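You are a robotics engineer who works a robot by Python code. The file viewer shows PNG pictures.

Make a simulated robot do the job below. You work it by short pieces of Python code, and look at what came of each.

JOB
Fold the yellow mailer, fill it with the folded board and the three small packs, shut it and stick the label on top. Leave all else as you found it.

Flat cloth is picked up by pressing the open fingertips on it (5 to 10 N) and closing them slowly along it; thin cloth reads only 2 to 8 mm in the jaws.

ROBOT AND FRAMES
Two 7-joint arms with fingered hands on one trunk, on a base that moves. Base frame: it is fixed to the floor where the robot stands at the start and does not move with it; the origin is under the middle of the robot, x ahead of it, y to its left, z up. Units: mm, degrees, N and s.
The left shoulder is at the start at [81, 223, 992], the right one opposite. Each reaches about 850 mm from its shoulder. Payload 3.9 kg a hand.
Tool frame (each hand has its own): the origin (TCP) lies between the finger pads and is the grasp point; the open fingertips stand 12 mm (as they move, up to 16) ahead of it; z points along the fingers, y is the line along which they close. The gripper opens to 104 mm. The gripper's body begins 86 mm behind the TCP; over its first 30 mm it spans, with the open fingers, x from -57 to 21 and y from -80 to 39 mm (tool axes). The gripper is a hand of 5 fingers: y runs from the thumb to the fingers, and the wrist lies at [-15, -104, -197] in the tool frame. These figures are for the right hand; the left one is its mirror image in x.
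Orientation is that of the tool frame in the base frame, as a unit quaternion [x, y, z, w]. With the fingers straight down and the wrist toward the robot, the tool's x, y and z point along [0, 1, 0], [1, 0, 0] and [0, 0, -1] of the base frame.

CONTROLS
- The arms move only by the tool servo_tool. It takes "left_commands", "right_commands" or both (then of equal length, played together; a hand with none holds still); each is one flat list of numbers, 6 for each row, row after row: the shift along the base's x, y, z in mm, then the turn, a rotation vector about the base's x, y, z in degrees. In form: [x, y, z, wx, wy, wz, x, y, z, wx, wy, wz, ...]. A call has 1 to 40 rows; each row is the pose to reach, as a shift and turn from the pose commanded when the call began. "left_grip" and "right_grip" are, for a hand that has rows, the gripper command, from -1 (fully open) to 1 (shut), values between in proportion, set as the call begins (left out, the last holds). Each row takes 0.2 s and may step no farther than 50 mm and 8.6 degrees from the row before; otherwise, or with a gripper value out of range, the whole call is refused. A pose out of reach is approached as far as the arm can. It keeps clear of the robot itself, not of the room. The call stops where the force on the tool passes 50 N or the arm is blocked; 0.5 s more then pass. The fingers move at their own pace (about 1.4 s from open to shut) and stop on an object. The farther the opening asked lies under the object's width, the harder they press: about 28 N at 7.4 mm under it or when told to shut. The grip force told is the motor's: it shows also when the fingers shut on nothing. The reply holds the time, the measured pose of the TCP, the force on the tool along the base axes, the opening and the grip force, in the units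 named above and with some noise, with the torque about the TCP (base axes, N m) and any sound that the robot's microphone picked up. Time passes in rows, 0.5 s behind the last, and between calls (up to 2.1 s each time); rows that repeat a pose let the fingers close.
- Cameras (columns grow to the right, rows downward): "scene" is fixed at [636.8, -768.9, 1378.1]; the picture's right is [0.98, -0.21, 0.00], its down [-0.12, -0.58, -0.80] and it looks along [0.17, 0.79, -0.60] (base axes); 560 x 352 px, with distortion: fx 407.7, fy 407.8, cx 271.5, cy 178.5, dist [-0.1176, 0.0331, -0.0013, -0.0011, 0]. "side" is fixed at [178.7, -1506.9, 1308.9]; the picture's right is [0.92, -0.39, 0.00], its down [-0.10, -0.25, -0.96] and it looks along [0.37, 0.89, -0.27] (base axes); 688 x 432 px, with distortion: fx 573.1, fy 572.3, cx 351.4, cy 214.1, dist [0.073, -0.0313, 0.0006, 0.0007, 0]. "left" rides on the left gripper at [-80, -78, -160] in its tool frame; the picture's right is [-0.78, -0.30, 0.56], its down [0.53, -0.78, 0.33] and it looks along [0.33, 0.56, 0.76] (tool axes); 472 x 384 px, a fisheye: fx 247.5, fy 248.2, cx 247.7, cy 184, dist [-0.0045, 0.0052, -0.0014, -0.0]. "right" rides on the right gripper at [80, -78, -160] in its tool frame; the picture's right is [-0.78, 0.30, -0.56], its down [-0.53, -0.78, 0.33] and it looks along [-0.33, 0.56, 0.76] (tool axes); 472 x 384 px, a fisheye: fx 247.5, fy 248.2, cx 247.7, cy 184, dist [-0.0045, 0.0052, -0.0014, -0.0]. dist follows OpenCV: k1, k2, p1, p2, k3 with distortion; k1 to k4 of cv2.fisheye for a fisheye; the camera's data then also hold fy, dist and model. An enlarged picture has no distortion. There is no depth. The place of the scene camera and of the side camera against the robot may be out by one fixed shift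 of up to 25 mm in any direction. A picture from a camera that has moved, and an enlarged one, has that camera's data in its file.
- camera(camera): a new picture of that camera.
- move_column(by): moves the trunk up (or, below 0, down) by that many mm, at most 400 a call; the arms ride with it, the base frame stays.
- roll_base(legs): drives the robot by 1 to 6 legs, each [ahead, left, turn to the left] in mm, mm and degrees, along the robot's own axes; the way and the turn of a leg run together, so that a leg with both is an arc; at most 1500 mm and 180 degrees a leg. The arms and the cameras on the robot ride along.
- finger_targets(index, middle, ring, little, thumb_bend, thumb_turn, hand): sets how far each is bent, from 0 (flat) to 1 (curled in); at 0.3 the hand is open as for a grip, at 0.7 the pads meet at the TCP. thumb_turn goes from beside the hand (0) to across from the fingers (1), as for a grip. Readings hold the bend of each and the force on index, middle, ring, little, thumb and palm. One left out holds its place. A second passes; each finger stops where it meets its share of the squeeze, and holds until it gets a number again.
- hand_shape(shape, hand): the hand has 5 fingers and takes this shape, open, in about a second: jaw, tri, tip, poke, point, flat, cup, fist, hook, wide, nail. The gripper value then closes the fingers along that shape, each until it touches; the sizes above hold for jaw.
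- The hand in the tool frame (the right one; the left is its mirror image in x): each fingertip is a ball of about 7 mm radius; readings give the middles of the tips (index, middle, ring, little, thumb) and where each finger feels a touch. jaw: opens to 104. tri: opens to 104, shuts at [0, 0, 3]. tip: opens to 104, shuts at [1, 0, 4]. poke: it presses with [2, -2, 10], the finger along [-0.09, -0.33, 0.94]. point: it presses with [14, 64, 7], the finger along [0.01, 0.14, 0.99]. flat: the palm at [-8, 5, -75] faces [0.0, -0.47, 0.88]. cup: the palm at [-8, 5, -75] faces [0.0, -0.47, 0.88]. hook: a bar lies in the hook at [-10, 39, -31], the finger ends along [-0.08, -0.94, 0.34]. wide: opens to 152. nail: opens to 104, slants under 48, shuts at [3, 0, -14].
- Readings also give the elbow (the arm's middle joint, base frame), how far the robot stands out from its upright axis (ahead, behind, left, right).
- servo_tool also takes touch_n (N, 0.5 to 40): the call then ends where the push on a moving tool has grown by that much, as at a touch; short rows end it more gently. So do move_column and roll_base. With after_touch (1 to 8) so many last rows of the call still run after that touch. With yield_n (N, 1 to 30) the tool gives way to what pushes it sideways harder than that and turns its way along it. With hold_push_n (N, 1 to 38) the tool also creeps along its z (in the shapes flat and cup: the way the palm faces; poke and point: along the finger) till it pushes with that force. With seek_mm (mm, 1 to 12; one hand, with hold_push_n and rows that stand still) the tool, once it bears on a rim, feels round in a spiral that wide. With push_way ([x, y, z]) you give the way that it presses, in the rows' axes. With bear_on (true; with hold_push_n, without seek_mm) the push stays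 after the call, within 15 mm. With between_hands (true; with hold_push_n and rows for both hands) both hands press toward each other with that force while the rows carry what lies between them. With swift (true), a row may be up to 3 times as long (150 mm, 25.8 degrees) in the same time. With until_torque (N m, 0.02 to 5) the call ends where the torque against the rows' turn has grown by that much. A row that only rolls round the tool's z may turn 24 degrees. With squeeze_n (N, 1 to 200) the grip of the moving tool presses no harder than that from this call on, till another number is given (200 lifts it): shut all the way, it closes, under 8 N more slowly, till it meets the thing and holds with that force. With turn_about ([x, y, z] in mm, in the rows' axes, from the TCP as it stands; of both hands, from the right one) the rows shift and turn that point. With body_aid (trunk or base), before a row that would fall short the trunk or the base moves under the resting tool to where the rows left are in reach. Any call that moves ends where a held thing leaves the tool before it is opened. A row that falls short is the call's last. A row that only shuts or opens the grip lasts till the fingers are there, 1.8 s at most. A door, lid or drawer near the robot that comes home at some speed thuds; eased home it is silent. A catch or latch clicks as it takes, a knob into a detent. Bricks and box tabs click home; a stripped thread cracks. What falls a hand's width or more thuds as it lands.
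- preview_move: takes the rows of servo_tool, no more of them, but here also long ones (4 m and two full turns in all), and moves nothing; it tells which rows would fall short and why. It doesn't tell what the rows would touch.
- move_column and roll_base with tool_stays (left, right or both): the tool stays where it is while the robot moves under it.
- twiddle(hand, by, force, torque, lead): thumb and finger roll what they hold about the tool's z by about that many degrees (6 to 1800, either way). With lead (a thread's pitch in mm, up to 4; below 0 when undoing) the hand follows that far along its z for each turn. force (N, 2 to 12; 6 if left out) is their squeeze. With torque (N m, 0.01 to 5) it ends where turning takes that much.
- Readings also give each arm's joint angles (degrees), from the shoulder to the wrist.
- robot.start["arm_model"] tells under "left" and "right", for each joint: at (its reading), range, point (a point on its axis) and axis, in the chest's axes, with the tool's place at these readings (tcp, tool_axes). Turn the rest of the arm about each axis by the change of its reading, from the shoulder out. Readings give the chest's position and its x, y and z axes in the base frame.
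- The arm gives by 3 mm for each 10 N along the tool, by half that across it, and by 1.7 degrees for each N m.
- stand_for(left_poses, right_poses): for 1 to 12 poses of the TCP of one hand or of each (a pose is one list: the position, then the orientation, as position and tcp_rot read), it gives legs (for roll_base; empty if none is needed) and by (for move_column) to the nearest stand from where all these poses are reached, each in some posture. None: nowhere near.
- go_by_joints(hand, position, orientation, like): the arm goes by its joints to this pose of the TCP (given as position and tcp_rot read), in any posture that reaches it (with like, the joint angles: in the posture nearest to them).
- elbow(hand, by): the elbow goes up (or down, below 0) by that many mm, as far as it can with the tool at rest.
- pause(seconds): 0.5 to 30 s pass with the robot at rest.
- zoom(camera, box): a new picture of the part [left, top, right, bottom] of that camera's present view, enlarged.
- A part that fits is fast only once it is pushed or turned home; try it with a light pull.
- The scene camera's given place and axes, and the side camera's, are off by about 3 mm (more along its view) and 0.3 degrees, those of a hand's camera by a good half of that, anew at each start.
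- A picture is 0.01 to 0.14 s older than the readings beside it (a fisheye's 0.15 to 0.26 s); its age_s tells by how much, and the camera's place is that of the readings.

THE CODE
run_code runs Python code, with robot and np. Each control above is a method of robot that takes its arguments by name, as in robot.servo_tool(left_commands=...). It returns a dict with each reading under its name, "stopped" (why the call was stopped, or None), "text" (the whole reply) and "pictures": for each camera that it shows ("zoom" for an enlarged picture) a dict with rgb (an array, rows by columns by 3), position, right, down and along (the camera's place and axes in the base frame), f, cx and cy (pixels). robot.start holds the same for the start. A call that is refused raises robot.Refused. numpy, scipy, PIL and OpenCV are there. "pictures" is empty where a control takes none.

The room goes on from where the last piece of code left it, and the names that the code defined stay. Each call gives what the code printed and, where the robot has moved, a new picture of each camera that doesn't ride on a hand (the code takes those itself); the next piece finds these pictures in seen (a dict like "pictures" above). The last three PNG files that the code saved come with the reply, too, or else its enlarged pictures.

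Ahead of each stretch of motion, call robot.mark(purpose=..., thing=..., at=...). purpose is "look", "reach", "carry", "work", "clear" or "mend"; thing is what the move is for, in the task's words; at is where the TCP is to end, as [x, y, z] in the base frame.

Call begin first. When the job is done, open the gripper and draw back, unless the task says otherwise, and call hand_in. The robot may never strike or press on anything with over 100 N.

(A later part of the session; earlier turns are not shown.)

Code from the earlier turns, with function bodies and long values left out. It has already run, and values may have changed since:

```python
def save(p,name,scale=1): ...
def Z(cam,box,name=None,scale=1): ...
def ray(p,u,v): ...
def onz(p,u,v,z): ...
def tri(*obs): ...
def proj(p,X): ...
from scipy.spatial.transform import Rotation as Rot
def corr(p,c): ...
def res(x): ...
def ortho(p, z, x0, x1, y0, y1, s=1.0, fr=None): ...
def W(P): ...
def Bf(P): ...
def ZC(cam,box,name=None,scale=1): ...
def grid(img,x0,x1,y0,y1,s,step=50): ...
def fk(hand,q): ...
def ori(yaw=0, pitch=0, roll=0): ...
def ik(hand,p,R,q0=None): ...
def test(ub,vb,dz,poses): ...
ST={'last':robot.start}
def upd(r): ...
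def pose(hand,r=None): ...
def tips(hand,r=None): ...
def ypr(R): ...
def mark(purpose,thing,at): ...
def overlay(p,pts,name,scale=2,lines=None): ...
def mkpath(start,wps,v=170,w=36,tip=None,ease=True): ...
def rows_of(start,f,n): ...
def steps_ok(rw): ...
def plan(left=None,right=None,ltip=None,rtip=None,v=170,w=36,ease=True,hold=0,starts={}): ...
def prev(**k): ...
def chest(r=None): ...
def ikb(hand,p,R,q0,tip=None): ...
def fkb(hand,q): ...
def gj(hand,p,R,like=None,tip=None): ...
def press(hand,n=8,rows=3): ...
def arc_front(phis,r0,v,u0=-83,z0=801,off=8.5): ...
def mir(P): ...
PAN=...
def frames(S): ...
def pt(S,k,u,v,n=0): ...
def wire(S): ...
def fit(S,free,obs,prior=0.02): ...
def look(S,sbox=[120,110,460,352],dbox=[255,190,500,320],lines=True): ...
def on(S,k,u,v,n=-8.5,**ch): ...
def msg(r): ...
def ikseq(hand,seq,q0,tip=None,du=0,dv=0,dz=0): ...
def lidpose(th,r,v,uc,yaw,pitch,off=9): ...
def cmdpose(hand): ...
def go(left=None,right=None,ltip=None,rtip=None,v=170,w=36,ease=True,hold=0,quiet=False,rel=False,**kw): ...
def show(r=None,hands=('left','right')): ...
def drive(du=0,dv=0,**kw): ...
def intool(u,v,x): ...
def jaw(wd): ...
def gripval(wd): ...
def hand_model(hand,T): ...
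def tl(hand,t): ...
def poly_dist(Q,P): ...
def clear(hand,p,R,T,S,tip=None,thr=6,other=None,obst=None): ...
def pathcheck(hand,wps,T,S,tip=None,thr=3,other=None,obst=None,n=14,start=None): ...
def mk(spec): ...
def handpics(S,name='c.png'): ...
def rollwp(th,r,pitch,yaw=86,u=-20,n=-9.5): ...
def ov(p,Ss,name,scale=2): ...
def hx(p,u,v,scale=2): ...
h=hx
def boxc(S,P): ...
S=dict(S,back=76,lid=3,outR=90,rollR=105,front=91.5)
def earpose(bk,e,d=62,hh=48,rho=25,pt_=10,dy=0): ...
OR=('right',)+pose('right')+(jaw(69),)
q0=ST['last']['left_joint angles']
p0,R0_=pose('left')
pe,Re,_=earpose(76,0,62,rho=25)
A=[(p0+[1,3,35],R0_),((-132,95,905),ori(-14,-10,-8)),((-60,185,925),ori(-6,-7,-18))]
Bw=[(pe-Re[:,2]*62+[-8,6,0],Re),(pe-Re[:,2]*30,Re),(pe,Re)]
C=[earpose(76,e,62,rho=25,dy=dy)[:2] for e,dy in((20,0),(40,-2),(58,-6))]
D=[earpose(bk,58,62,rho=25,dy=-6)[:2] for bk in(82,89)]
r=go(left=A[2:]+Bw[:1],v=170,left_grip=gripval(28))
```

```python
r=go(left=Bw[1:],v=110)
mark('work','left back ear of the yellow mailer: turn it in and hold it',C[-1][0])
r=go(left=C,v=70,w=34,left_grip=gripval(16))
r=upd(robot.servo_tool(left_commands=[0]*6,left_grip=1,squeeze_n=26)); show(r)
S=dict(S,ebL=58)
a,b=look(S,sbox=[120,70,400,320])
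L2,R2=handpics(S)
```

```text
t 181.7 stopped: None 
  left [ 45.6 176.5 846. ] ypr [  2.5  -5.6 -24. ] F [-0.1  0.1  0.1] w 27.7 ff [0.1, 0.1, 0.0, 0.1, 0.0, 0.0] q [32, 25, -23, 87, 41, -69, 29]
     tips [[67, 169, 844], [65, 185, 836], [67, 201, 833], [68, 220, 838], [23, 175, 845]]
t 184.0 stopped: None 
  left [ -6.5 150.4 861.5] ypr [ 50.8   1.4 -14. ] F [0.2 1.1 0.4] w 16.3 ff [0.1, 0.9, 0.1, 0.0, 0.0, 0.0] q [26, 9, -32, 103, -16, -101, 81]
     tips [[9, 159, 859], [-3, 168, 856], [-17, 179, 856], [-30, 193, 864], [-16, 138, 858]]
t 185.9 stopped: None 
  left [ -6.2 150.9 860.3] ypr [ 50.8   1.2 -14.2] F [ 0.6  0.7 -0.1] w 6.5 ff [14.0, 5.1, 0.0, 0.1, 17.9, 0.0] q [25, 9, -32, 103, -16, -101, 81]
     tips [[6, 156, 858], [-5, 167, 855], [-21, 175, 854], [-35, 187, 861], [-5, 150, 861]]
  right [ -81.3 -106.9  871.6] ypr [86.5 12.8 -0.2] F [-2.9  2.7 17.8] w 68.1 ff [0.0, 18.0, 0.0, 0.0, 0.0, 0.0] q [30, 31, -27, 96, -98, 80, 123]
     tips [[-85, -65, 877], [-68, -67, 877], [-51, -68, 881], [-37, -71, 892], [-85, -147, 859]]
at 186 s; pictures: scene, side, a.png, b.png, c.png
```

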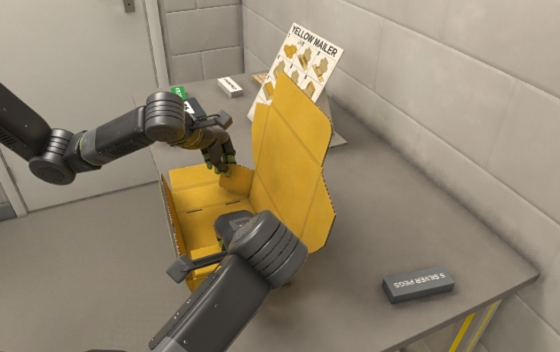

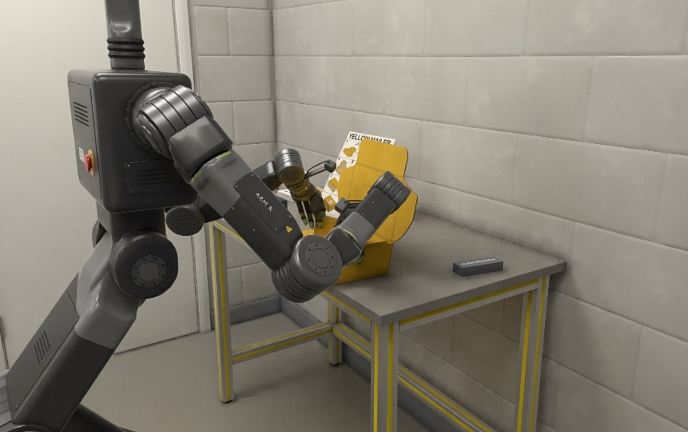

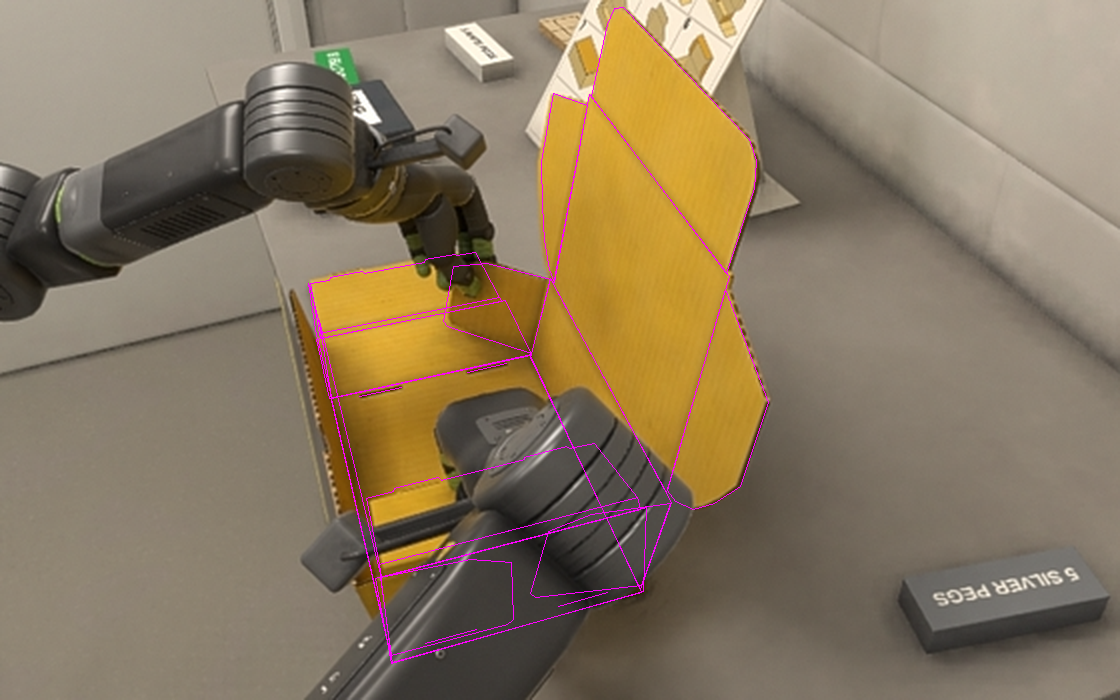

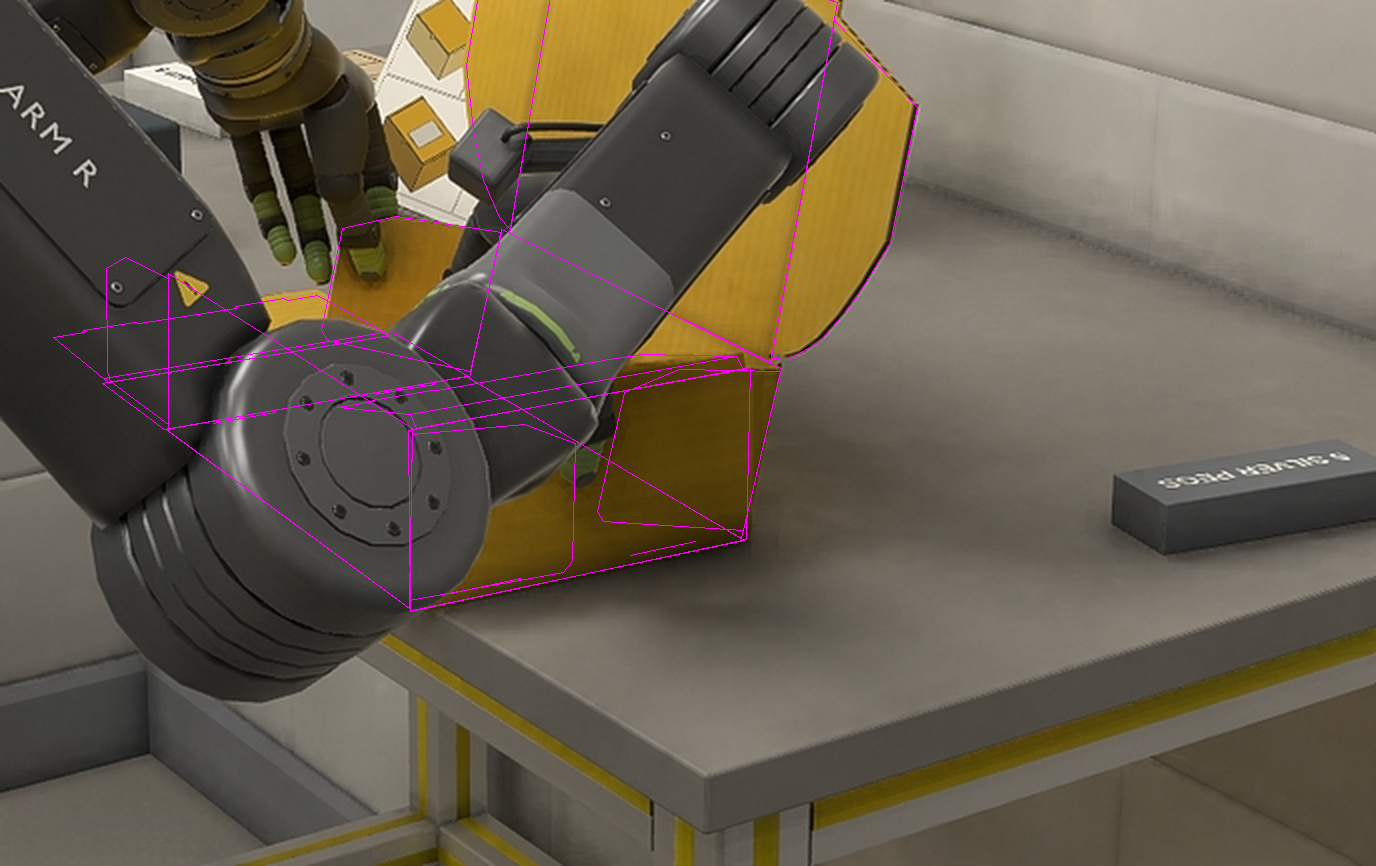

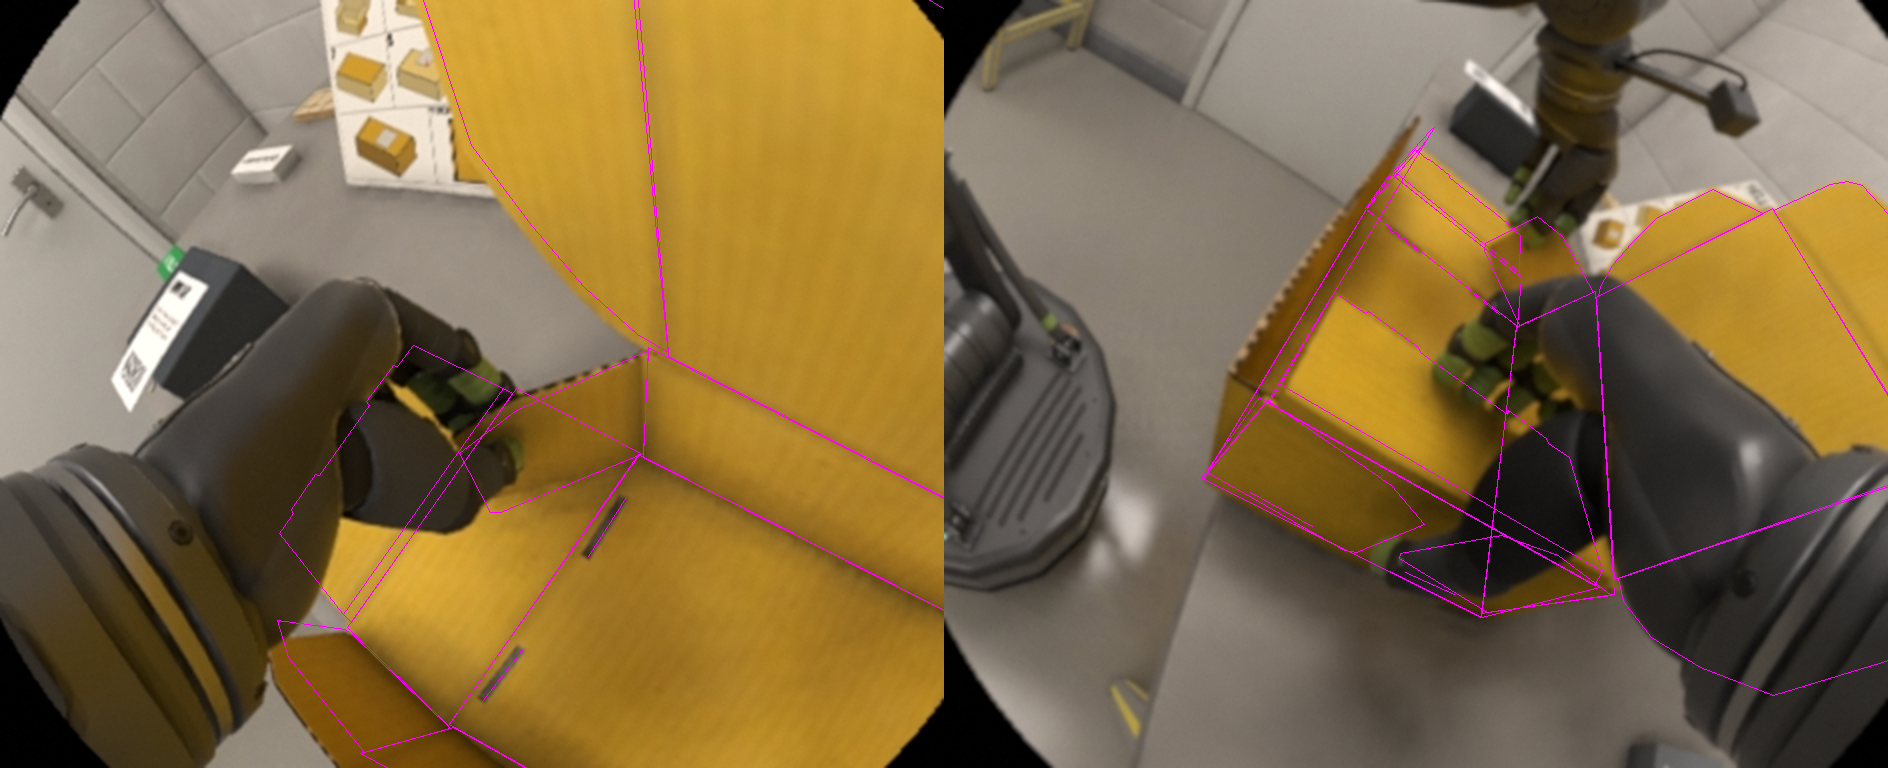

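```python
S=dict(S,front=77)
def B_(S,P):
    R,t=frames(S)['base']; return R@np.array(P,float)+t
def dense(hand,T):
    X,r,N=hand_model(hand,T); X2=[];r2=[];N2=[]
    for i in range(len(X)):
        X2.append(X[i]);r2.append(r[i]);N2.append(N[i])
        if i+1<len(X) and N[i]==N[i+1] and N[i]!='palm':
            for f in(.25,.5,.75): X2.append(X[i]*(1-f)+X[i+1]*f); r2.append(r[i]*(1-f)+r[i+1]*f); N2.append(N[i])
    return np.array(X2),np.array(r2),np.array(N2)
def pdist(S,k,X,r):
    Rf,tf=frames(S)[k]; return poly_dist((X-tf)@Rf,PAN[k][2])-r-1.3
def analyse(p,R,T,S,hand='right',sd='R'):
    X,r,N=dense(hand,T); X=X@R.T+p; th_=np.array([n.startswith('thumb') for n in N]); out={}
    for nm in('index','middle','ring','little'):
        m=np.array([n.startswith(nm) for n in N]); res=None
        for th in np.arange(182,60,-1.):
            s=dict(S,**{'out'+sd:90,'roll'+sd:th}); d=pdist(s,'in'+sd,X[m],r[m])
            if d.min()<0:
                Rf,tf=frames(s)['in'+sd]; res=(int(th),int(abs(((X[m][d.argmin()]-tf)@Rf)[1])-214)); break
        out[nm[:3]]=res
    al=None
    for a_ in np.arange(100,70,-.5):
        s=dict(S,front=a_,**{'ef'+sd:90})
        if min(pdist(s,'front',X[th_],r[th_]).min(),pdist(s,'ef'+sd,X[th_],r[th_]).min())<0: al=a_; break
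    ou=None
    for a_ in np.arange(98,70,-.5):
        s=dict(S,**{'out'+sd:a_})
        if pdist(s,'out'+sd,X[th_],r[th_]).min()<0: ou=a_; break
    return 'roll %s front %s outer %s'%(out,al,ou)
def thpose(th_box,wd,yaw,pitch,roll):
    T=jaw(wd); R=ori(yaw+S['yaw'],pitch,roll); return B_(S,th_box)-R@T[4],R,T
ST_=[((-45,-146,62),68,78,18,-5),((-80,-144,62),68,65,22,-12),((-104,-140,62),68,57,24,-18),((-109,-128,62),68,52,23,-20),((-105,-123,62),68,50,22,-20),((-92.5,-123,62),68,50,21,-20),
((-92.5,-123,56),68,48,12,-22),((-92,-125,48),62,47,4,-25),((-90,-129,42),52,48,-3,-27),((-87,-133,38),42,50,-8,-28),((-85,-135,36),30,52,-12,-28)]
seq=[]
for st in ST_:
    p,R,T=thpose(*st); seq.append((p,R))
    print(st,'ix',boxc(S,p+R@T[0]).round(),analyse(p,R,T,S))
ikseq('right',seq,ST['last']['right_joint angles'])
```

```text
((-45, -146, 62), 68, 78, 18, -5) ix [-36. -67.  86.] roll {'ind': (96, 55), 'mid': (96, 52), 'rin': (90, 49), 'lit': (69, 47)} front None outer 82.0
((-80, -144, 62), 68, 65, 22, -12) ix [-58. -69.  90.] roll {'ind': (92, 53), 'mid': (89, 47), 'rin': (79, 43), 'lit': None} front None outer 83.5
((-104, -140, 62), 68, 57, 24, -18) ix [-76. -67.  91.] roll {'ind': (91, 55), 'mid': (86, 47), 'rin': (73, 43), 'lit': None} front None outer None
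((-109, -128, 62), 68, 52, 23, -20) ix [-75. -57.  90.] roll {'ind': (92, 65), 'mid': (87, 56), 'rin': (77, 50), 'lit': None} front 73.5 outer None
((-105, -123, 62), 68, 50, 22, -20) ix [-68. -54.  88.] roll {'ind': (93, 69), 'mid': (89, 59), 'rin': (79, 52), 'lit': None} front 77.0 outer None
((-92.5, -123, 62), 68, 50, 21, -20) ix [-54. -53.  87.] roll {'ind': (94, 69), 'mid': (90, 59), 'rin': (80, 52), 'lit': None} front 88.0 outer None
((-92.5, -123, 56), 68, 48, 12, -22) ix [-47. -55.  69.] roll {'ind': (109, 68), 'mid': (107, 57), 'rin': (99, 47), 'lit': (74, 44)} front 88.0 outer None
((-92, -125, 48), 62, 47, 4, -25) ix [-45. -64.  49.] roll {'ind': (127, 65), 'mid': (128, 53), 'rin': (123, 41), 'lit': (98, 32)} front 88.5 outer None
((-90, -129, 42), 52, 48, -3, -27) ix [-48. -77.  35.] roll {'ind': (143, 63), 'mid': (148, 50), 'rin': (149, 36), 'lit': (130, 22)} front 90.0 outer 96.0
((-87, -133, 38), 42, 50, -8, -28) ix [-52. -89.  27.] roll {'ind': (157, 61), 'mid': (163, 49), 'rin': (169, 35), 'lit': (165, 16)} front 89.5 outer 94.5
((-85, -135, 36), 30, 52, -12, -28) ix [ -58. -100.   24.] roll {'ind': (167, 58), 'mid': (176, 48), 'rin': (182, 35), 'lit': (182, 16)} front 88.5 outer 93.0
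   [-106. -109.  878.] [  20.   41.  -28.  110. -100.   59.  133.] err 0.0 mg 33 [-400. -422.  973.]
   [-135. -107.  881.] [   0.   33.  -14.  125. -122.   56.  140.] err 0.0 mg 18 [-484. -388.  930.]
   [-156. -103.  881.] [ -13.   11.   -3.  134. -137.   64.  128.] err 0.0 mg 10 [-555. -277.  890.]
   [-158.  -92.  880.] [ -15.    5.   -6.  136. -149.   63.  130.] err 0.0 mg 8 [-570. -238.  888.]
   [-152.  -88.  880.] [ -14.    3.   -8.  135. -154.   64.  132.] err 0.0 mg 8 [-565. -225.  886.]
   [-139.  -89.  879.] [ -11.    3.   -8.  134. -155.   65.  134.] err 0.0 mg 8 [-548. -228.  883.]
   [-135.  -90.  867.] [  -4.   13.  -18.  132. -164.   70.  151.] err 11.8 mg 0 [-507. -281.  886.]
   [-134.  -95.  854.] [  11.   28.  -34.  129. -164.   76.  172.] err 26.4 mg 0 [-433. -357.  919.]
   [-135. -103.  844.] [  14.   27.  -37.  127. -164.   83.  172.] err 32.2 mg 0 [-414. -354.  923.]
   [-136. -111.  838.] [  17.   27.  -39.  125. -164.   87.  172.] err 32.3 mg 0 [-401. -354.  927.]
   [-139. -117.  835.] [  19.   27.  -41.  124. -164.   90.  172.] err 29.9 mg 0 [-393. -353.  929.]
at 186 s; pictures: none, as the robot has not moved
```

```python
print(robot.start['arm_model']['right']['at'],robot.start['arm_model']['right']['range'])
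qn=[20,30,-30,110,30,-80,-10]
def ixpose(ou,th,u,r,n,yaw,pitch,roll,wd=68):
    T=jaw(wd); R=ori(yaw+S['yaw'],pitch,roll); return pt(dict(S,outR=ou,rollR=th),'inR',u,-214-r,n)-R@T[0],R,T
AP=[ixpose(50,65,-62,55,-45,52,8,-15),ixpose(52,65,-62,55,-10,52,8,-15),ixpose(70,68,-65,56,-9.5,52,14,-16),ixpose(88,72,-70,58,-9.5,52,22,-18)]
seqU=[(p,R) for p,R,T in AP]+[thpose(*st)[:2] for st in ST_[3:]]
for p,R,T in AP: print(boxc(S,p+R@T[0]).round(),boxc(S,p+R@T[4]).round())
ikseq('right',seqU,qn)
```

```text
[32.58, 120.94, 10.95, 129.99, 107.31, -64.03, 44.14] [[-66.0, 170.0], [-23.0, 147.0], [-147.0, 147.0], [2.0, 144.0], [-164.0, 164.0], [-115.0, 115.0], [-172.0, 172.0]]
[ -62. -197.  136.] [-106. -267.  128.]
[ -62. -161.  123.] [-106. -231.  114.]
[ -65. -118.  126.] [-106. -189.  109.]
[-70. -76. 114.] [-106. -146.   87.]
   [-159. -232.  937.] [ -3.  66.  -8. 138.  54. -54.  -5.] err 0.0 mg 5 [-490. -512. 1072.]
   [-156. -196.  923.] [ 11.  65. -27. 139.  43. -55.   5.] err 0.0 mg 5 [-456. -507. 1066.]
   [-155. -153.  922.] [ 19.  63. -41. 140.  31. -50.  14.] err 0.0 mg 3 [-436. -500. 1060.]
   [-155. -111.  905.] [ 16.  58. -49. 138.  13. -43.  20.] err 0.0 mg 5 [-437. -483. 1030.]
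   [-158.  -92.  880.] [ 13.  52. -50. 136.   5. -43.  19.] err 0.0 mg 8 [-444. -464. 1003.]
   [-152.  -88.  880.] [ 13.  49. -50. 135.   4. -47.  19.] err 0.0 mg 8 [-439. -452.  990.]
   [-139.  -89.  879.] [ 15.  48. -50. 134.   7. -48.  17.] err 0.0 mg 10 [-429. -448.  988.]
   [-135.  -90.  867.] [ 22.  43. -56. 132.   6. -64.  18.] err 0.0 mg 11 [-397. -424.  977.]
   [-134.  -95.  854.] [ 29.  39. -62. 130.   5. -76.  21.] err 0.0 mg 14 [-367. -407.  976.]
   [-135. -103.  844.] [ 39.  39. -72. 128.   8. -82.  26.] err 0.0 mg 16 [-331. -404.  999.]
   [-136. -111.  838.] [ 46.  39. -80. 126.  13. -85.  29.] err 0.0 mg 18 [-306. -404. 1021.]
   [-139. -117.  835.] [ 52.  39. -85. 125.  17. -86.  32.] err 0.0 mg 18 [-289. -403. 1040.]
at 186 s; pictures: none, as the robot has not moved
```

```python
Sp=dict(S,outR=50,rollR=65,back=89)
OL=('left',)+pose('left')+(jaw(5),)
def jpath(hand,q0,q1,T,S,other=None,n=16,thr=25,obst=None):
    for s in np.linspace(0,1,n+1):
        q=np.array(q0)*(1-s)+np.array(q1)*s; p,R,P=fkb(hand,q)
        print(round(s,2),p.round(),'wrist',P[5].round(),clear(hand,p,R,T,S,thr=thr,other=other,obst=obst))
REL=[ixpose(90,85,-12,60,-10,90,14,0)[:2],ixpose(80,68,-12,60,-14,88,14,0)[:2],ixpose(55,65,-15,60,-22,82,14,0)[:2],(np.array([-110,-275,975.]),ori(75,18,0))]
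q=np.array(ST['last']['right_joint angles'])
for p,R in REL:
    q,e,mg,el=ikb('right',p,R,q); print(p.round(),q.round(),round(e,1),mg)
P1=(np.array([-135,-270,965.]),ori(55,12,0))
q1,e,mg,el=ikb('right',*P1,[0,60,-10,130,60,-60,-10]); print(q1.round(),e,mg,el)
jpath('right',q,q1,jaw(68),Sp,OL)
```

```text
[ -74. -109.  894.] [ 37.  38. -37.  95. -88.  72. 125.] 0.0 42.89917377361148
[ -78. -140.  922.] [ 45.  49. -48.  98. -77.  65. 125.] 0.0 45.73896534265813
[ -89. -207.  929.] [ 44.  62. -49. 101. -69.  59. 122.] 0.0 42.982717315941414
[-110. -275.  975.] [ 45.  76. -50. 102. -51.  59. 111.] 0.0 42.46576978802727
[  2.  70.  -2. 119.  96. -56. -33.] 0.00034484524115599007 24.501685081985386 [-477.8 -520.7 1094. ]
0.0 [-110. -275.  975.] wrist [-137. -434. 1130.] 
0.06 [ -89. -250. 1005.] wrist [-140. -429. 1130.] 
0.12 [ -68. -235. 1036.] wrist [-142. -425. 1129.] 
0.19 [ -47. -230. 1066.] wrist [-146. -420. 1129.] 
0.25 [ -26. -234. 1091.] wrist [-149. -417. 1129.] 
0.31 [  -7. -244. 1109.] wrist [-152. -413. 1129.] 
0.38 [   9. -260. 1118.] wrist [-156. -410. 1129.] 
0.44 [  21. -278. 1117.] wrist [-160. -407. 1129.] 
0.5 [  29. -295. 1108.] wrist [-164. -405. 1130.] 
0.56 [  31. -309. 1092.] wrist [-169. -403. 1130.] 
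0.62 [  25. -318. 1070.] wrist [-173. -401. 1131.] 
0.69 [  13. -322. 1046.] wrist [-178. -400. 1131.] 
0.75 [  -5. -320. 1021.] wrist [-183. -398. 1132.] 
0.81 [ -31. -313.  999.] wrist [-188. -398. 1133.] 
0.88 [ -61. -301.  981.] wrist [-194. -397. 1134.] 
0.94 [ -97. -286.  970.] wrist [-199. -396. 1135.] 
1.0 [-135. -270.  965.] wrist [-205. -396. 1136.]
at 186 s; pictures: none, as the robot has not moved
```

```python
mark('mend','right side wall of the yellow mailer: let go to free the jammed ears',REL[-1][0])
r=go(right=REL[:2],v=90)
pl,Rl=pose('left')
dP=D[-1][0]-C[-1][0]; dR=D[-1][1]@C[-1][1].T
mark('work','back wall of the yellow mailer: draw it upright',pl+dP)
r=go(right=REL[2:],left=[(pl+dP,dR@Rl)],v=130)
r=upd(robot.servo_tool(left_commands=[0]*6*3,hold_push_n=13,push_way=[0,0,-1],bear_on=True)); show(r,['left'])
S=dict(S,back=90,outR=50,rollR=65)
a,b=look(S,sbox=[120,70,400,352])
L2,R2=handpics(S)
```

```text
t 188.2 stopped: None 
  right [ -77.7 -140.8  922.7] ypr [83.9 12.1  0.3] F [-0.2 -0.6  0.5] w 69.2 ff [0.0, 0.1, 0.0, 0.1, 0.1, 0.0] q [33, 35, -23, 100, -94, 84, 130]
     tips [[-80, -99, 927], [-62, -101, 927], [-46, -103, 931], [-32, -107, 942], [-83, -181, 910]]
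t 190.8 stopped: None 
  left [-16.1 152.6 850.7] ypr [ 48.    9.6 -24.2] F [-1.1  1.5  3.2] w 6.9 ff [12.5, 8.0, 0.0, 0.0, 21.0, 0.0] q [17, 13, -35, 109, -25, -89, 90]
     tips [[-5, 158, 852], [-14, 170, 846], [-29, 176, 842], [-44, 188, 845], [-17, 153, 851]]
  right [-109.6 -272.9  975.4] ypr [74.8 17.8  0.3] F [-0.4  0.4 -0.7] w 69.3 ff [0.0, 0.0, 0.0, 0.0, 0.1, 0.0] q [19, 50, -1, 102, -78, 86, 126]
     tips [[-105, -232, 984], [-88, -237, 984], [-72, -242, 988], [-60, -249, 999], [-121, -311, 959]]
t 192.0 stopped: None 
  left [-16.7 152.2 846. ] ypr [ 47.9  10.  -24.6] F [-1.4  1.5  6.8] w 6.3 ff [14.4, 10.3, 0.0, 0.0, 25.0, 0.0] q [16, 13, -35, 109, -26, -88, 91]
     tips [[-1, 150, 850], [-15, 170, 841], [-30, 176, 837], [-45, 188, 840], [-15, 150, 846]]
at 192 s; pictures: scene, side, a.png, b.png, c.png
```

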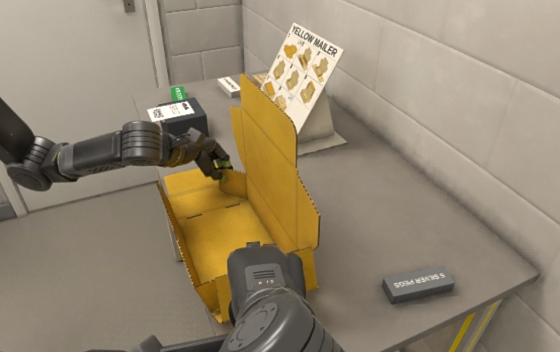

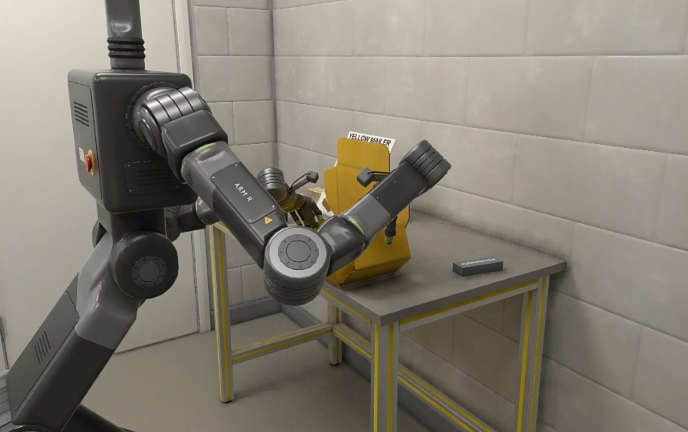

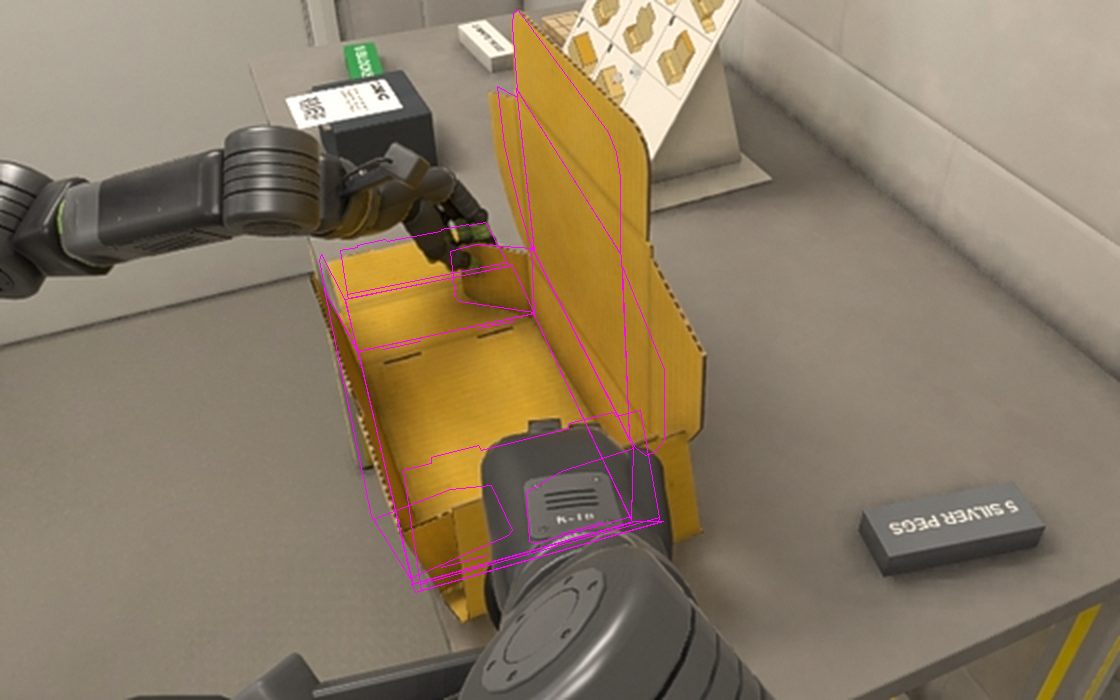

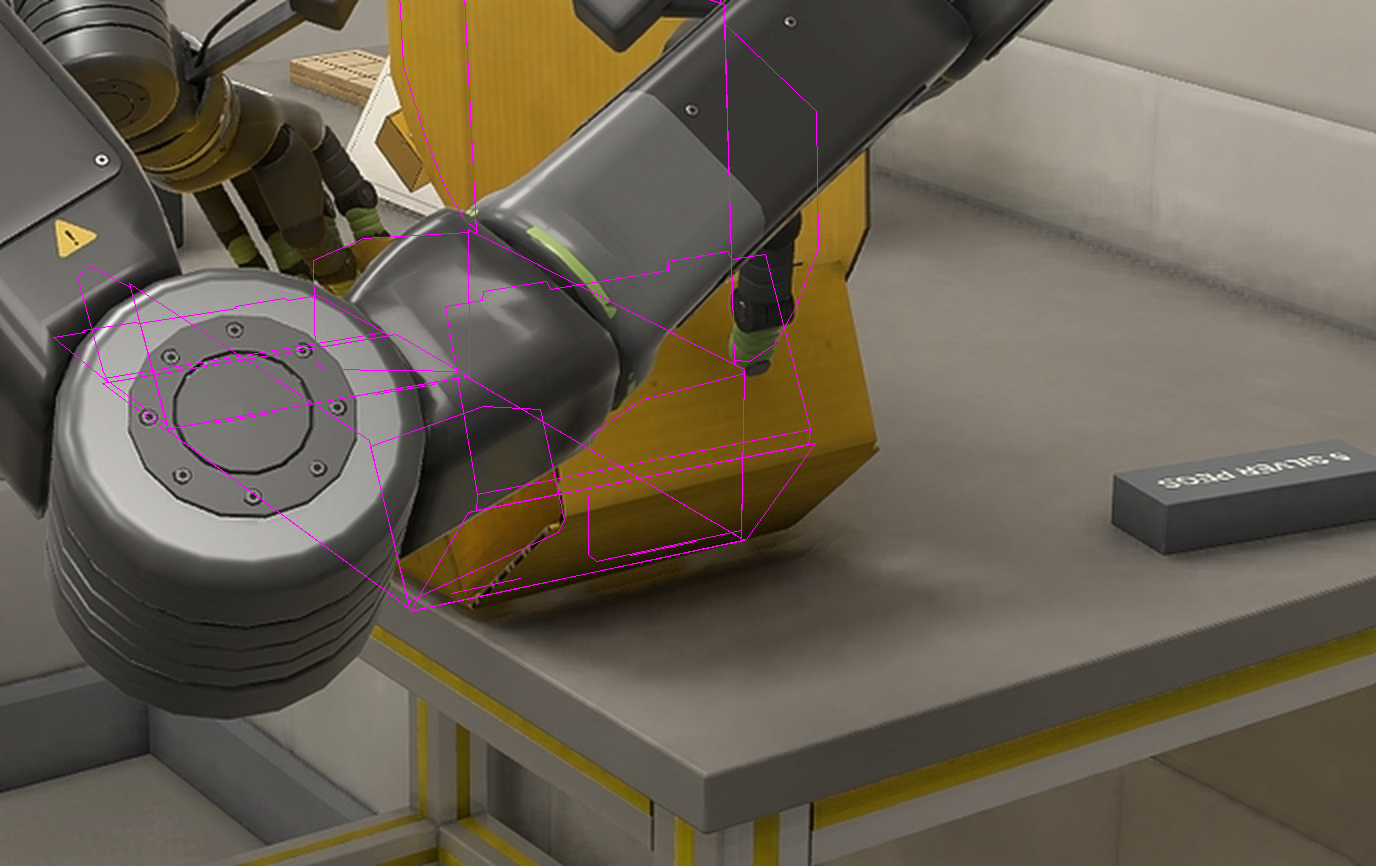

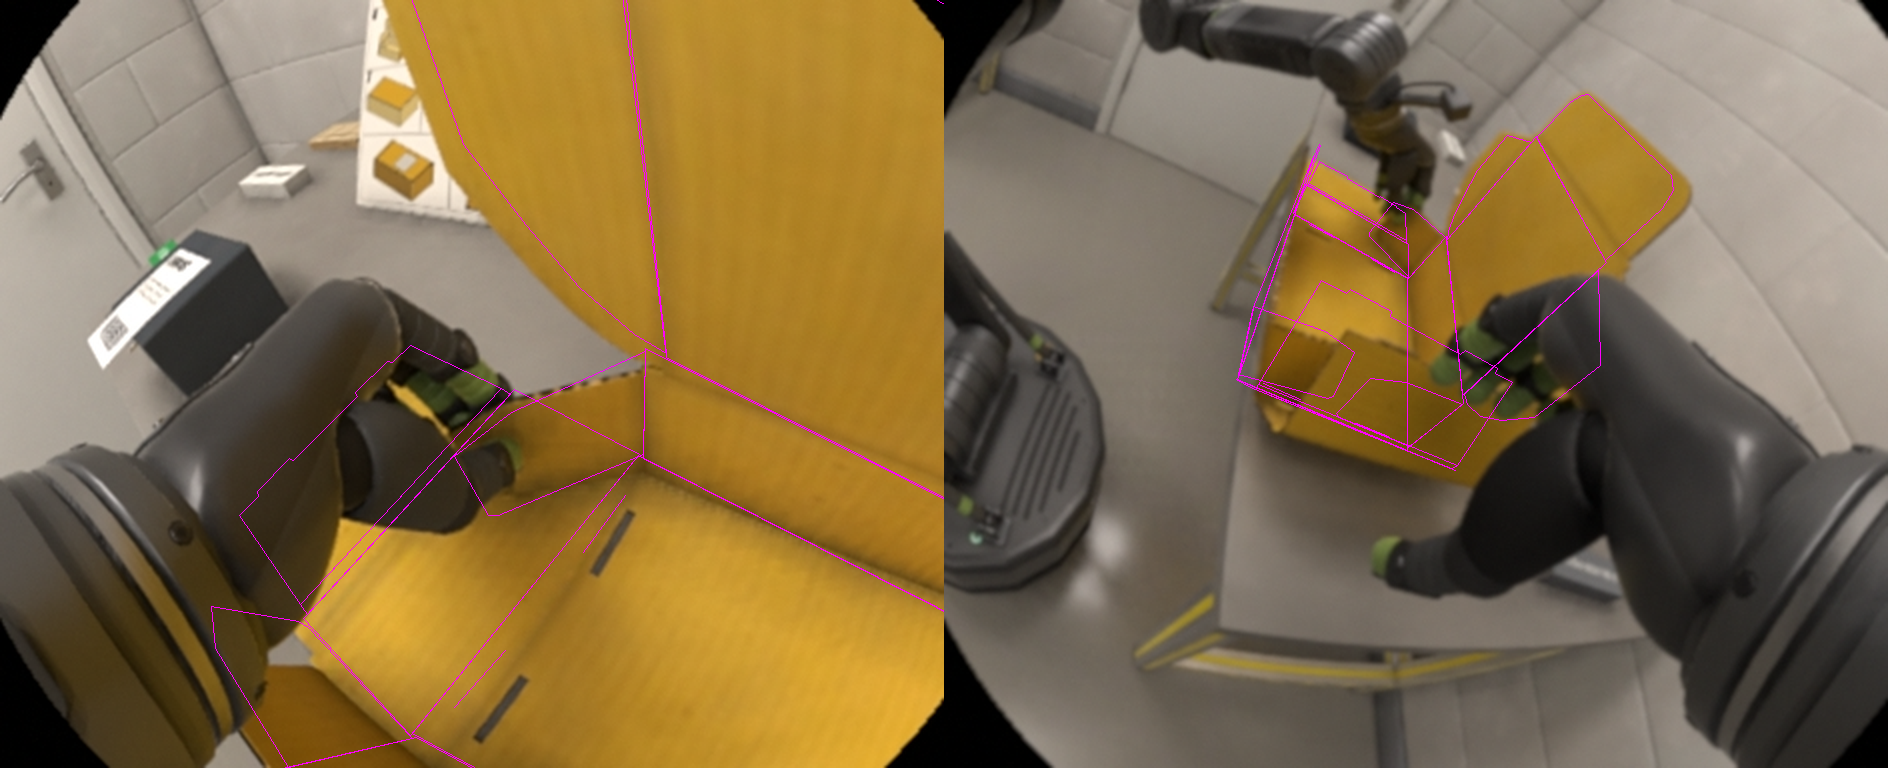

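```python
obs=[(h(L2,612,543),'base',(43.5,122,1.3)),(h(L2,502,710),'base',(-43.5,122,1.3)),(h(a,495,332),'base',(43.5,122,1.3)),(h(a,402,358),'base',(-43.5,122,1.3)),
(h(b,790,528),'outR',(82.5,-128,-1)),(h(b,474,606),'outR',(-82.5,-128,-1)),(h(b,877,447),'outR',(82.5,-207,0)),(h(b,549,527),'outR',(-82.5,-207,0)),(h(b,842,260),'inR',(76,-289.5,0)),
(h(a,703,531),'outR',(82.5,-207,0)),(h(a,687,433),'inR',(76,-289.5,0)),(h(a,453,503),'inR',(-76,-289.5,0)),(h(a,463,619),'outR',(-82.5,-207,0)),
(h(a,705,355),'wR',(288,-187,0)),(h(a,703,425),'wR',(230,-187,0)),(h(a,650,243),'lid',(319,-117,0)),(h(a,491,93),'wL',(288,187,0)),(h(a,403,530),'front',(-160,-125.5,0)),(h(a,313,275),'efL',(-142,203,0)),(h(L2,655,370),'back',(159,125.5,0))]
S1=fit(dict(S,yaw=1,u=-50),['u','v','z','yaw','tilt','roll','back','lid','front','outR','rollR'],obs)
overlay(a,None,'a.png',2,wire(S1)); overlay(b,None,'b.png',2,wire(S1)); 
L=ZC('left',[170,140,350,300]); ov(L,dict(S1,ebL=45),'c.png'); print(ST['last']['left_fingertips'],ST['last']['left_touch'],ST['last']['left_bend'])
```

```text
rms 1.15 {'u': -55.2, 'v': -17.9, 'yaw': 0.9, 'front': 75.9, 'back': 90.7, 'lid': 1.5, 'z': 1.9, 'tuck': -2, 'wR': 1.6, 'ebR': 90, 'efR': 90.2, 'outR': 41.1, 'rollR': 63.5, 'ebL': 58, 'tilt': 0.5, 'roll': -1.4}
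[[-13.6, 8.8, 3.0], [11.5, 14.1, 2.9], [27.1, 9.3, -0.6], [43.3, 9.8, -11.2], [-2.4, -0.1, 1.3]] [[-12.4, 4.9, 1.9], [11.8, 9.4, 2.2], None, None, [-2.1, 4.0, 1.8]] [0.68, 0.66, 0.69, 0.69, 0.74, 1.0]
at 192 s; pictures: a.png, b.png, c.png
```

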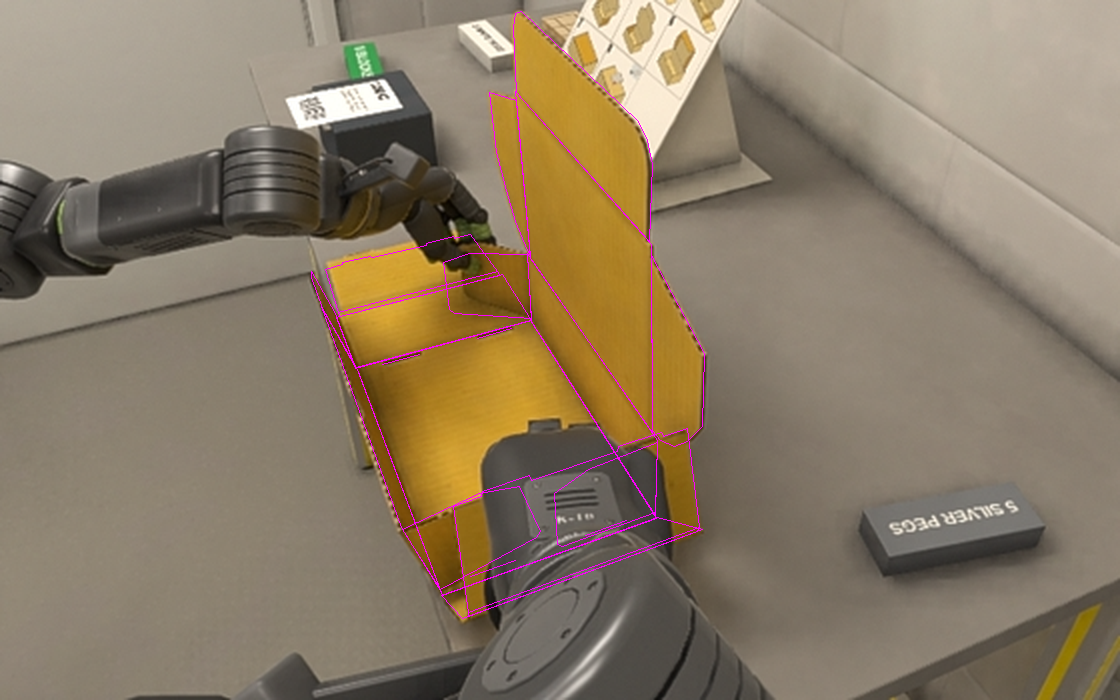

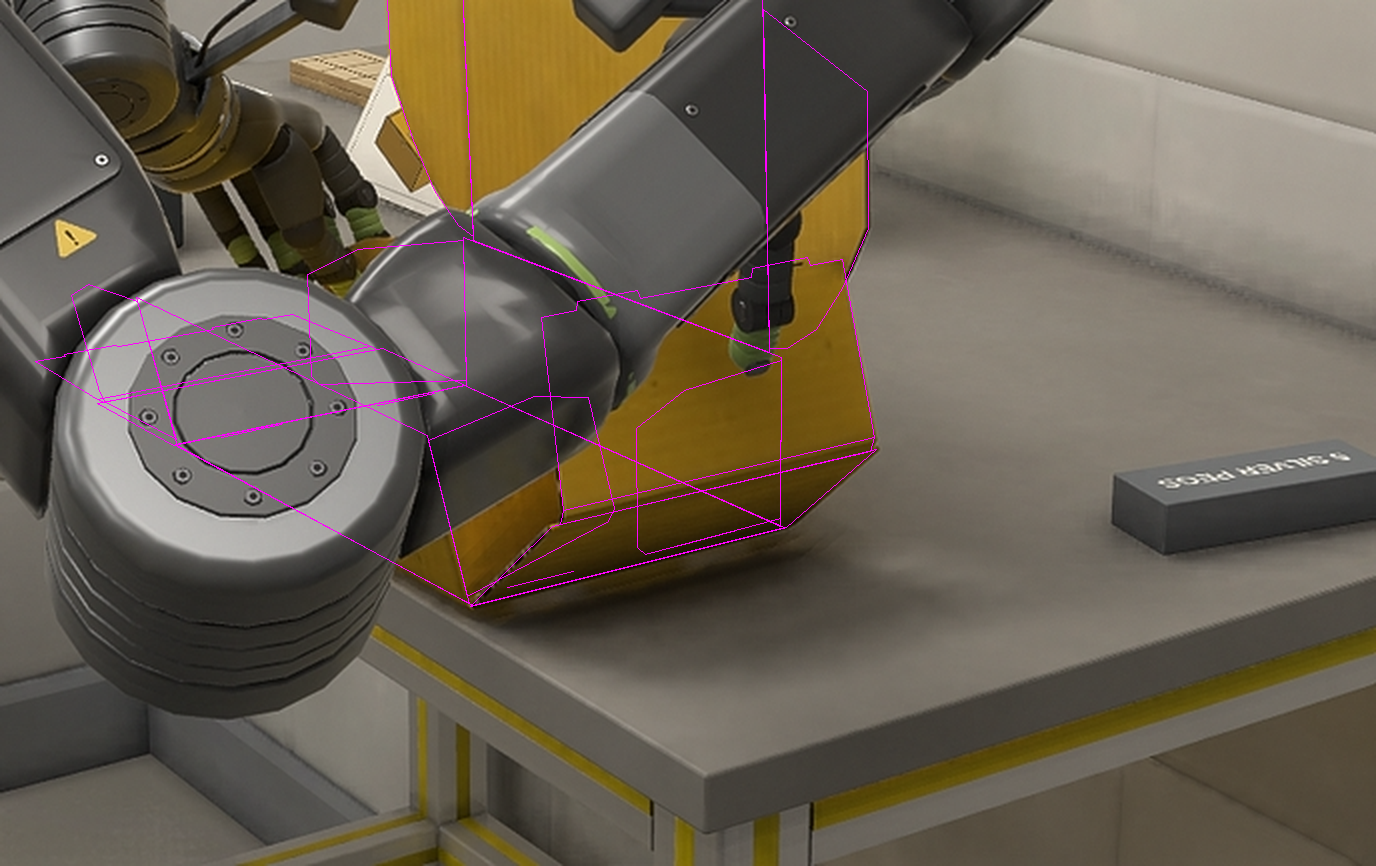

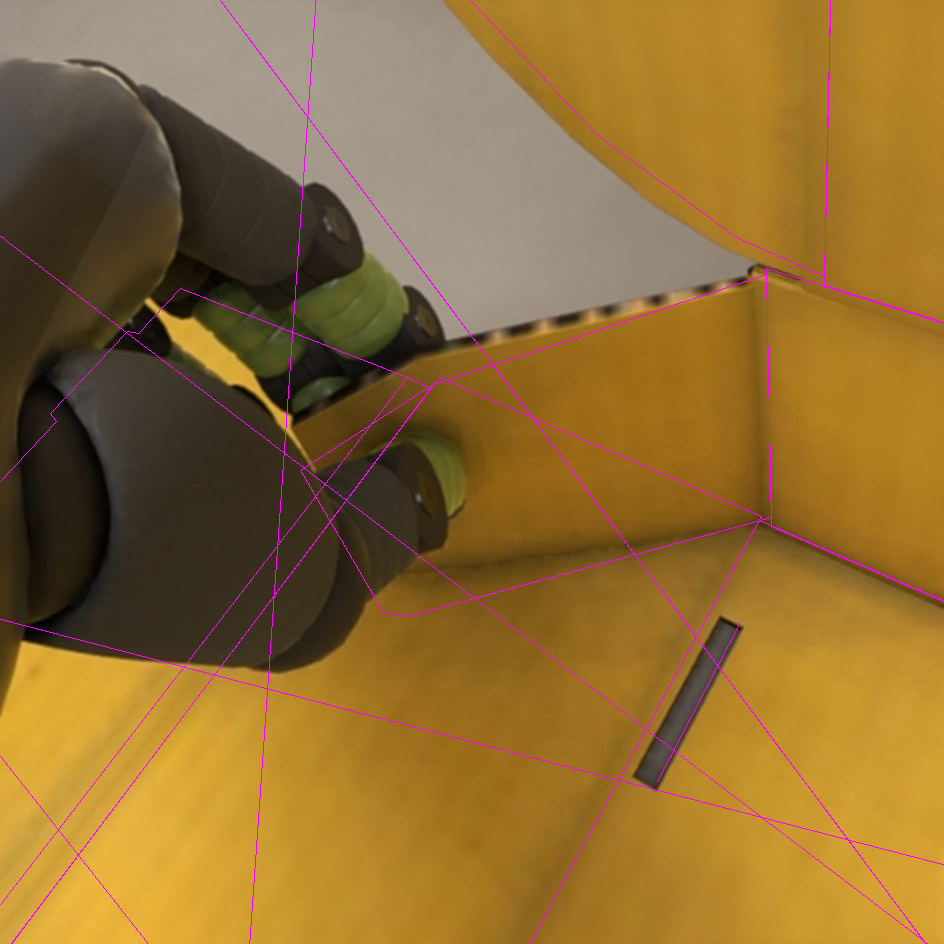

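```python
Snow=dict(S1,ebL=36); S=dict(Snow,z=0,tilt=0,roll=0,front=76)
OL=('left',)+pose('left')+(jaw(5),)
AP=[ixpose(43,63,-58,55,-45,52,4,-4),ixpose(45,63,-60,55,-10,52,4,-6),ixpose(68,66,-65,56,-9.5,52,12,-12),ixpose(88,72,-70,58,-9.5,52,21,-17)]
for p,R,T in AP: print(boxc(S,p+R@T[0]).round(),boxc(S,p+R@T[4]).round())
for (p,R,T),(o_,t_) in zip(AP,[(41,63),(45,63),(68,66),(88,72)]): print(clear('right',p,R,T,dict(S,outR=o_,rollR=t_),thr=6,other=OL))
seqU=[(p,R) for p,R,T in AP]+[thpose(*st)[:2] for st in ST_[3:]]
q1,e,mg,el=ikb('right',*seqU[0],[0,60,-10,130,60,-60,-10])
ikseq('right',seqU,q1)
jpath('right',ST['last']['right_joint angles'],q1,jaw(68),Snow,OL,thr=40)
```

```text
[ -58. -216.  126.] [-104. -285.  122.]
[ -60. -178.  118.] [-106. -247.  114.]
[ -65. -124.  127.] [-108. -194.  112.]
[-70. -76. 114.] [-107. -146.   88.]

inR/index2 1
inR/index2 0
inR/index2 1
   [-130. -271.  928.] [ 16.  74. -24. 121.  83. -51. -22.] err 0.0 mg 23 [-456. -528. 1117.]
   [-132. -233.  920.] [ 26.  72. -37. 125.  72. -50. -11.] err 0.0 mg 18 [-437. -523. 1112.]
   [-137. -180.  924.] [ 28.  70. -46. 133.  52. -42.   3.] err 0.0 mg 10 [-430. -518. 1102.]
   [-141. -132.  905.] [ 18.  62. -46. 134.  29. -35.   9.] err 0.0 mg 9 [-436. -498. 1054.]
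   [-144. -114.  880.] [ 14.  58. -48. 132.  17. -33.  11.] err 0.0 mg 11 [-443. -484. 1028.]
   [-139. -109.  880.] [ 15.  55. -48. 132.  15. -38.  12.] err 0.0 mg 11 [-437. -475. 1016.]
   [-126. -109.  879.] [ 17.  53. -48. 131.  19. -40.   9.] err 0.0 mg 13 [-428. -469. 1011.]
   [-122. -109.  867.] [ 24.  48. -54. 130.  15. -56.  14.] err 0.0 mg 13 [-397. -450. 1001.]
   [-121. -114.  854.] [ 31.  45. -62. 129.  12. -67.  17.] err 0.0 mg 15 [-367. -435. 1001.]
   [-121. -122.  844.] [ 38.  43. -70. 127.  13. -74.  20.] err 0.0 mg 17 [-341. -427. 1012.]
   [-121. -130.  838.] [ 43.  43. -75. 125.  15. -77.  21.] err 0.0 mg 18 [-324. -425. 1024.]
   [-123. -136.  835.] [ 48.  43. -79. 124.  19. -79.  21.] err 0.0 mg 19 [-311. -424. 1037.]
0.0 [-112. -273.  976.] wrist [-139. -431. 1132.] 
0.06 [-100. -244. 1010.] wrist [-141. -427. 1133.] 
0.12 [ -89. -223. 1048.] wrist [-145. -423. 1133.] 
0.19 [ -77. -211. 1087.] wrist [-148. -419. 1133.] 
0.25 [ -64. -208. 1124.] wrist [-151. -414. 1133.] 
0.31 [ -49. -214. 1154.] wrist [-154. -410. 1132.] 
0.38 [ -31. -226. 1175.] wrist [-158. -406. 1132.] 
0.44 [ -13. -243. 1185.] wrist [-161. -402. 1131.] 
0.5 [   5. -261. 1181.] wrist [-165. -397. 1130.] 
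0.56 [  20. -278. 1165.] wrist [-169. -393. 1129.] 
0.62 [  28. -292. 1138.] wrist [-173. -389. 1128.] 
0.69 [  28. -300. 1102.] wrist [-177. -385. 1126.] 
0.75 [  18. -302. 1061.] wrist [-181. -381. 1125.] 
0.81 [  -4. -299. 1019.] wrist [-186. -377. 1123.] 
0.88 [ -37. -292.  981.] wrist [-190. -373. 1121.] 
0.94 [ -79. -282.  950.] wrist [-195. -370. 1120.] 
1.0 [-130. -271.  928.] wrist [-200. -366. 1118.] inR/index2 34
at 192 s; pictures: none, as the robot has not moved
```

```python
mark('reach','right side wall of the yellow mailer',seqU[0][0])
try:
    r=gj('right',*seqU[0],like=q1)
except robot.Refused as e: print(e)
show(None,['left'])
a,b=look(Snow,sbox=[120,70,400,352])
L2,R2=handpics(Snow)
```

```text
t 196.2 stopped: None 
  right [-130.7 -270.5  928.6] ypr [53.1  4.3 -3.9] F [-0.4  0.2 -0.4] w 69.3 ff [0.0, 0.0, 0.0, 0.0, 0.1, 0.0] q [11, 70, -16, 121, 82, -55, -23]
     tips [[-111, -234, 927], [-97, -244, 929], [-84, -254, 934], [-72, -262, 948], [-157, -304, 922]]
t 196.2 stopped: None 
  left [-16.3 151.  844.5] ypr [ 47.8  10.3 -25.1] F [ 0.8 -0.2 12.5] w 7.1 ff [14.0, 10.2, 0.0, 0.0, 23.9, 0.0] q [16, 13, -35, 108, -26, -87, 91]
     tips [[-5, 155, 846], [-14, 169, 839], [-30, 174, 834], [-44, 187, 838], [-15, 151, 845]]
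at 196 s; pictures: scene, side, a.png, b.png, c.png
```

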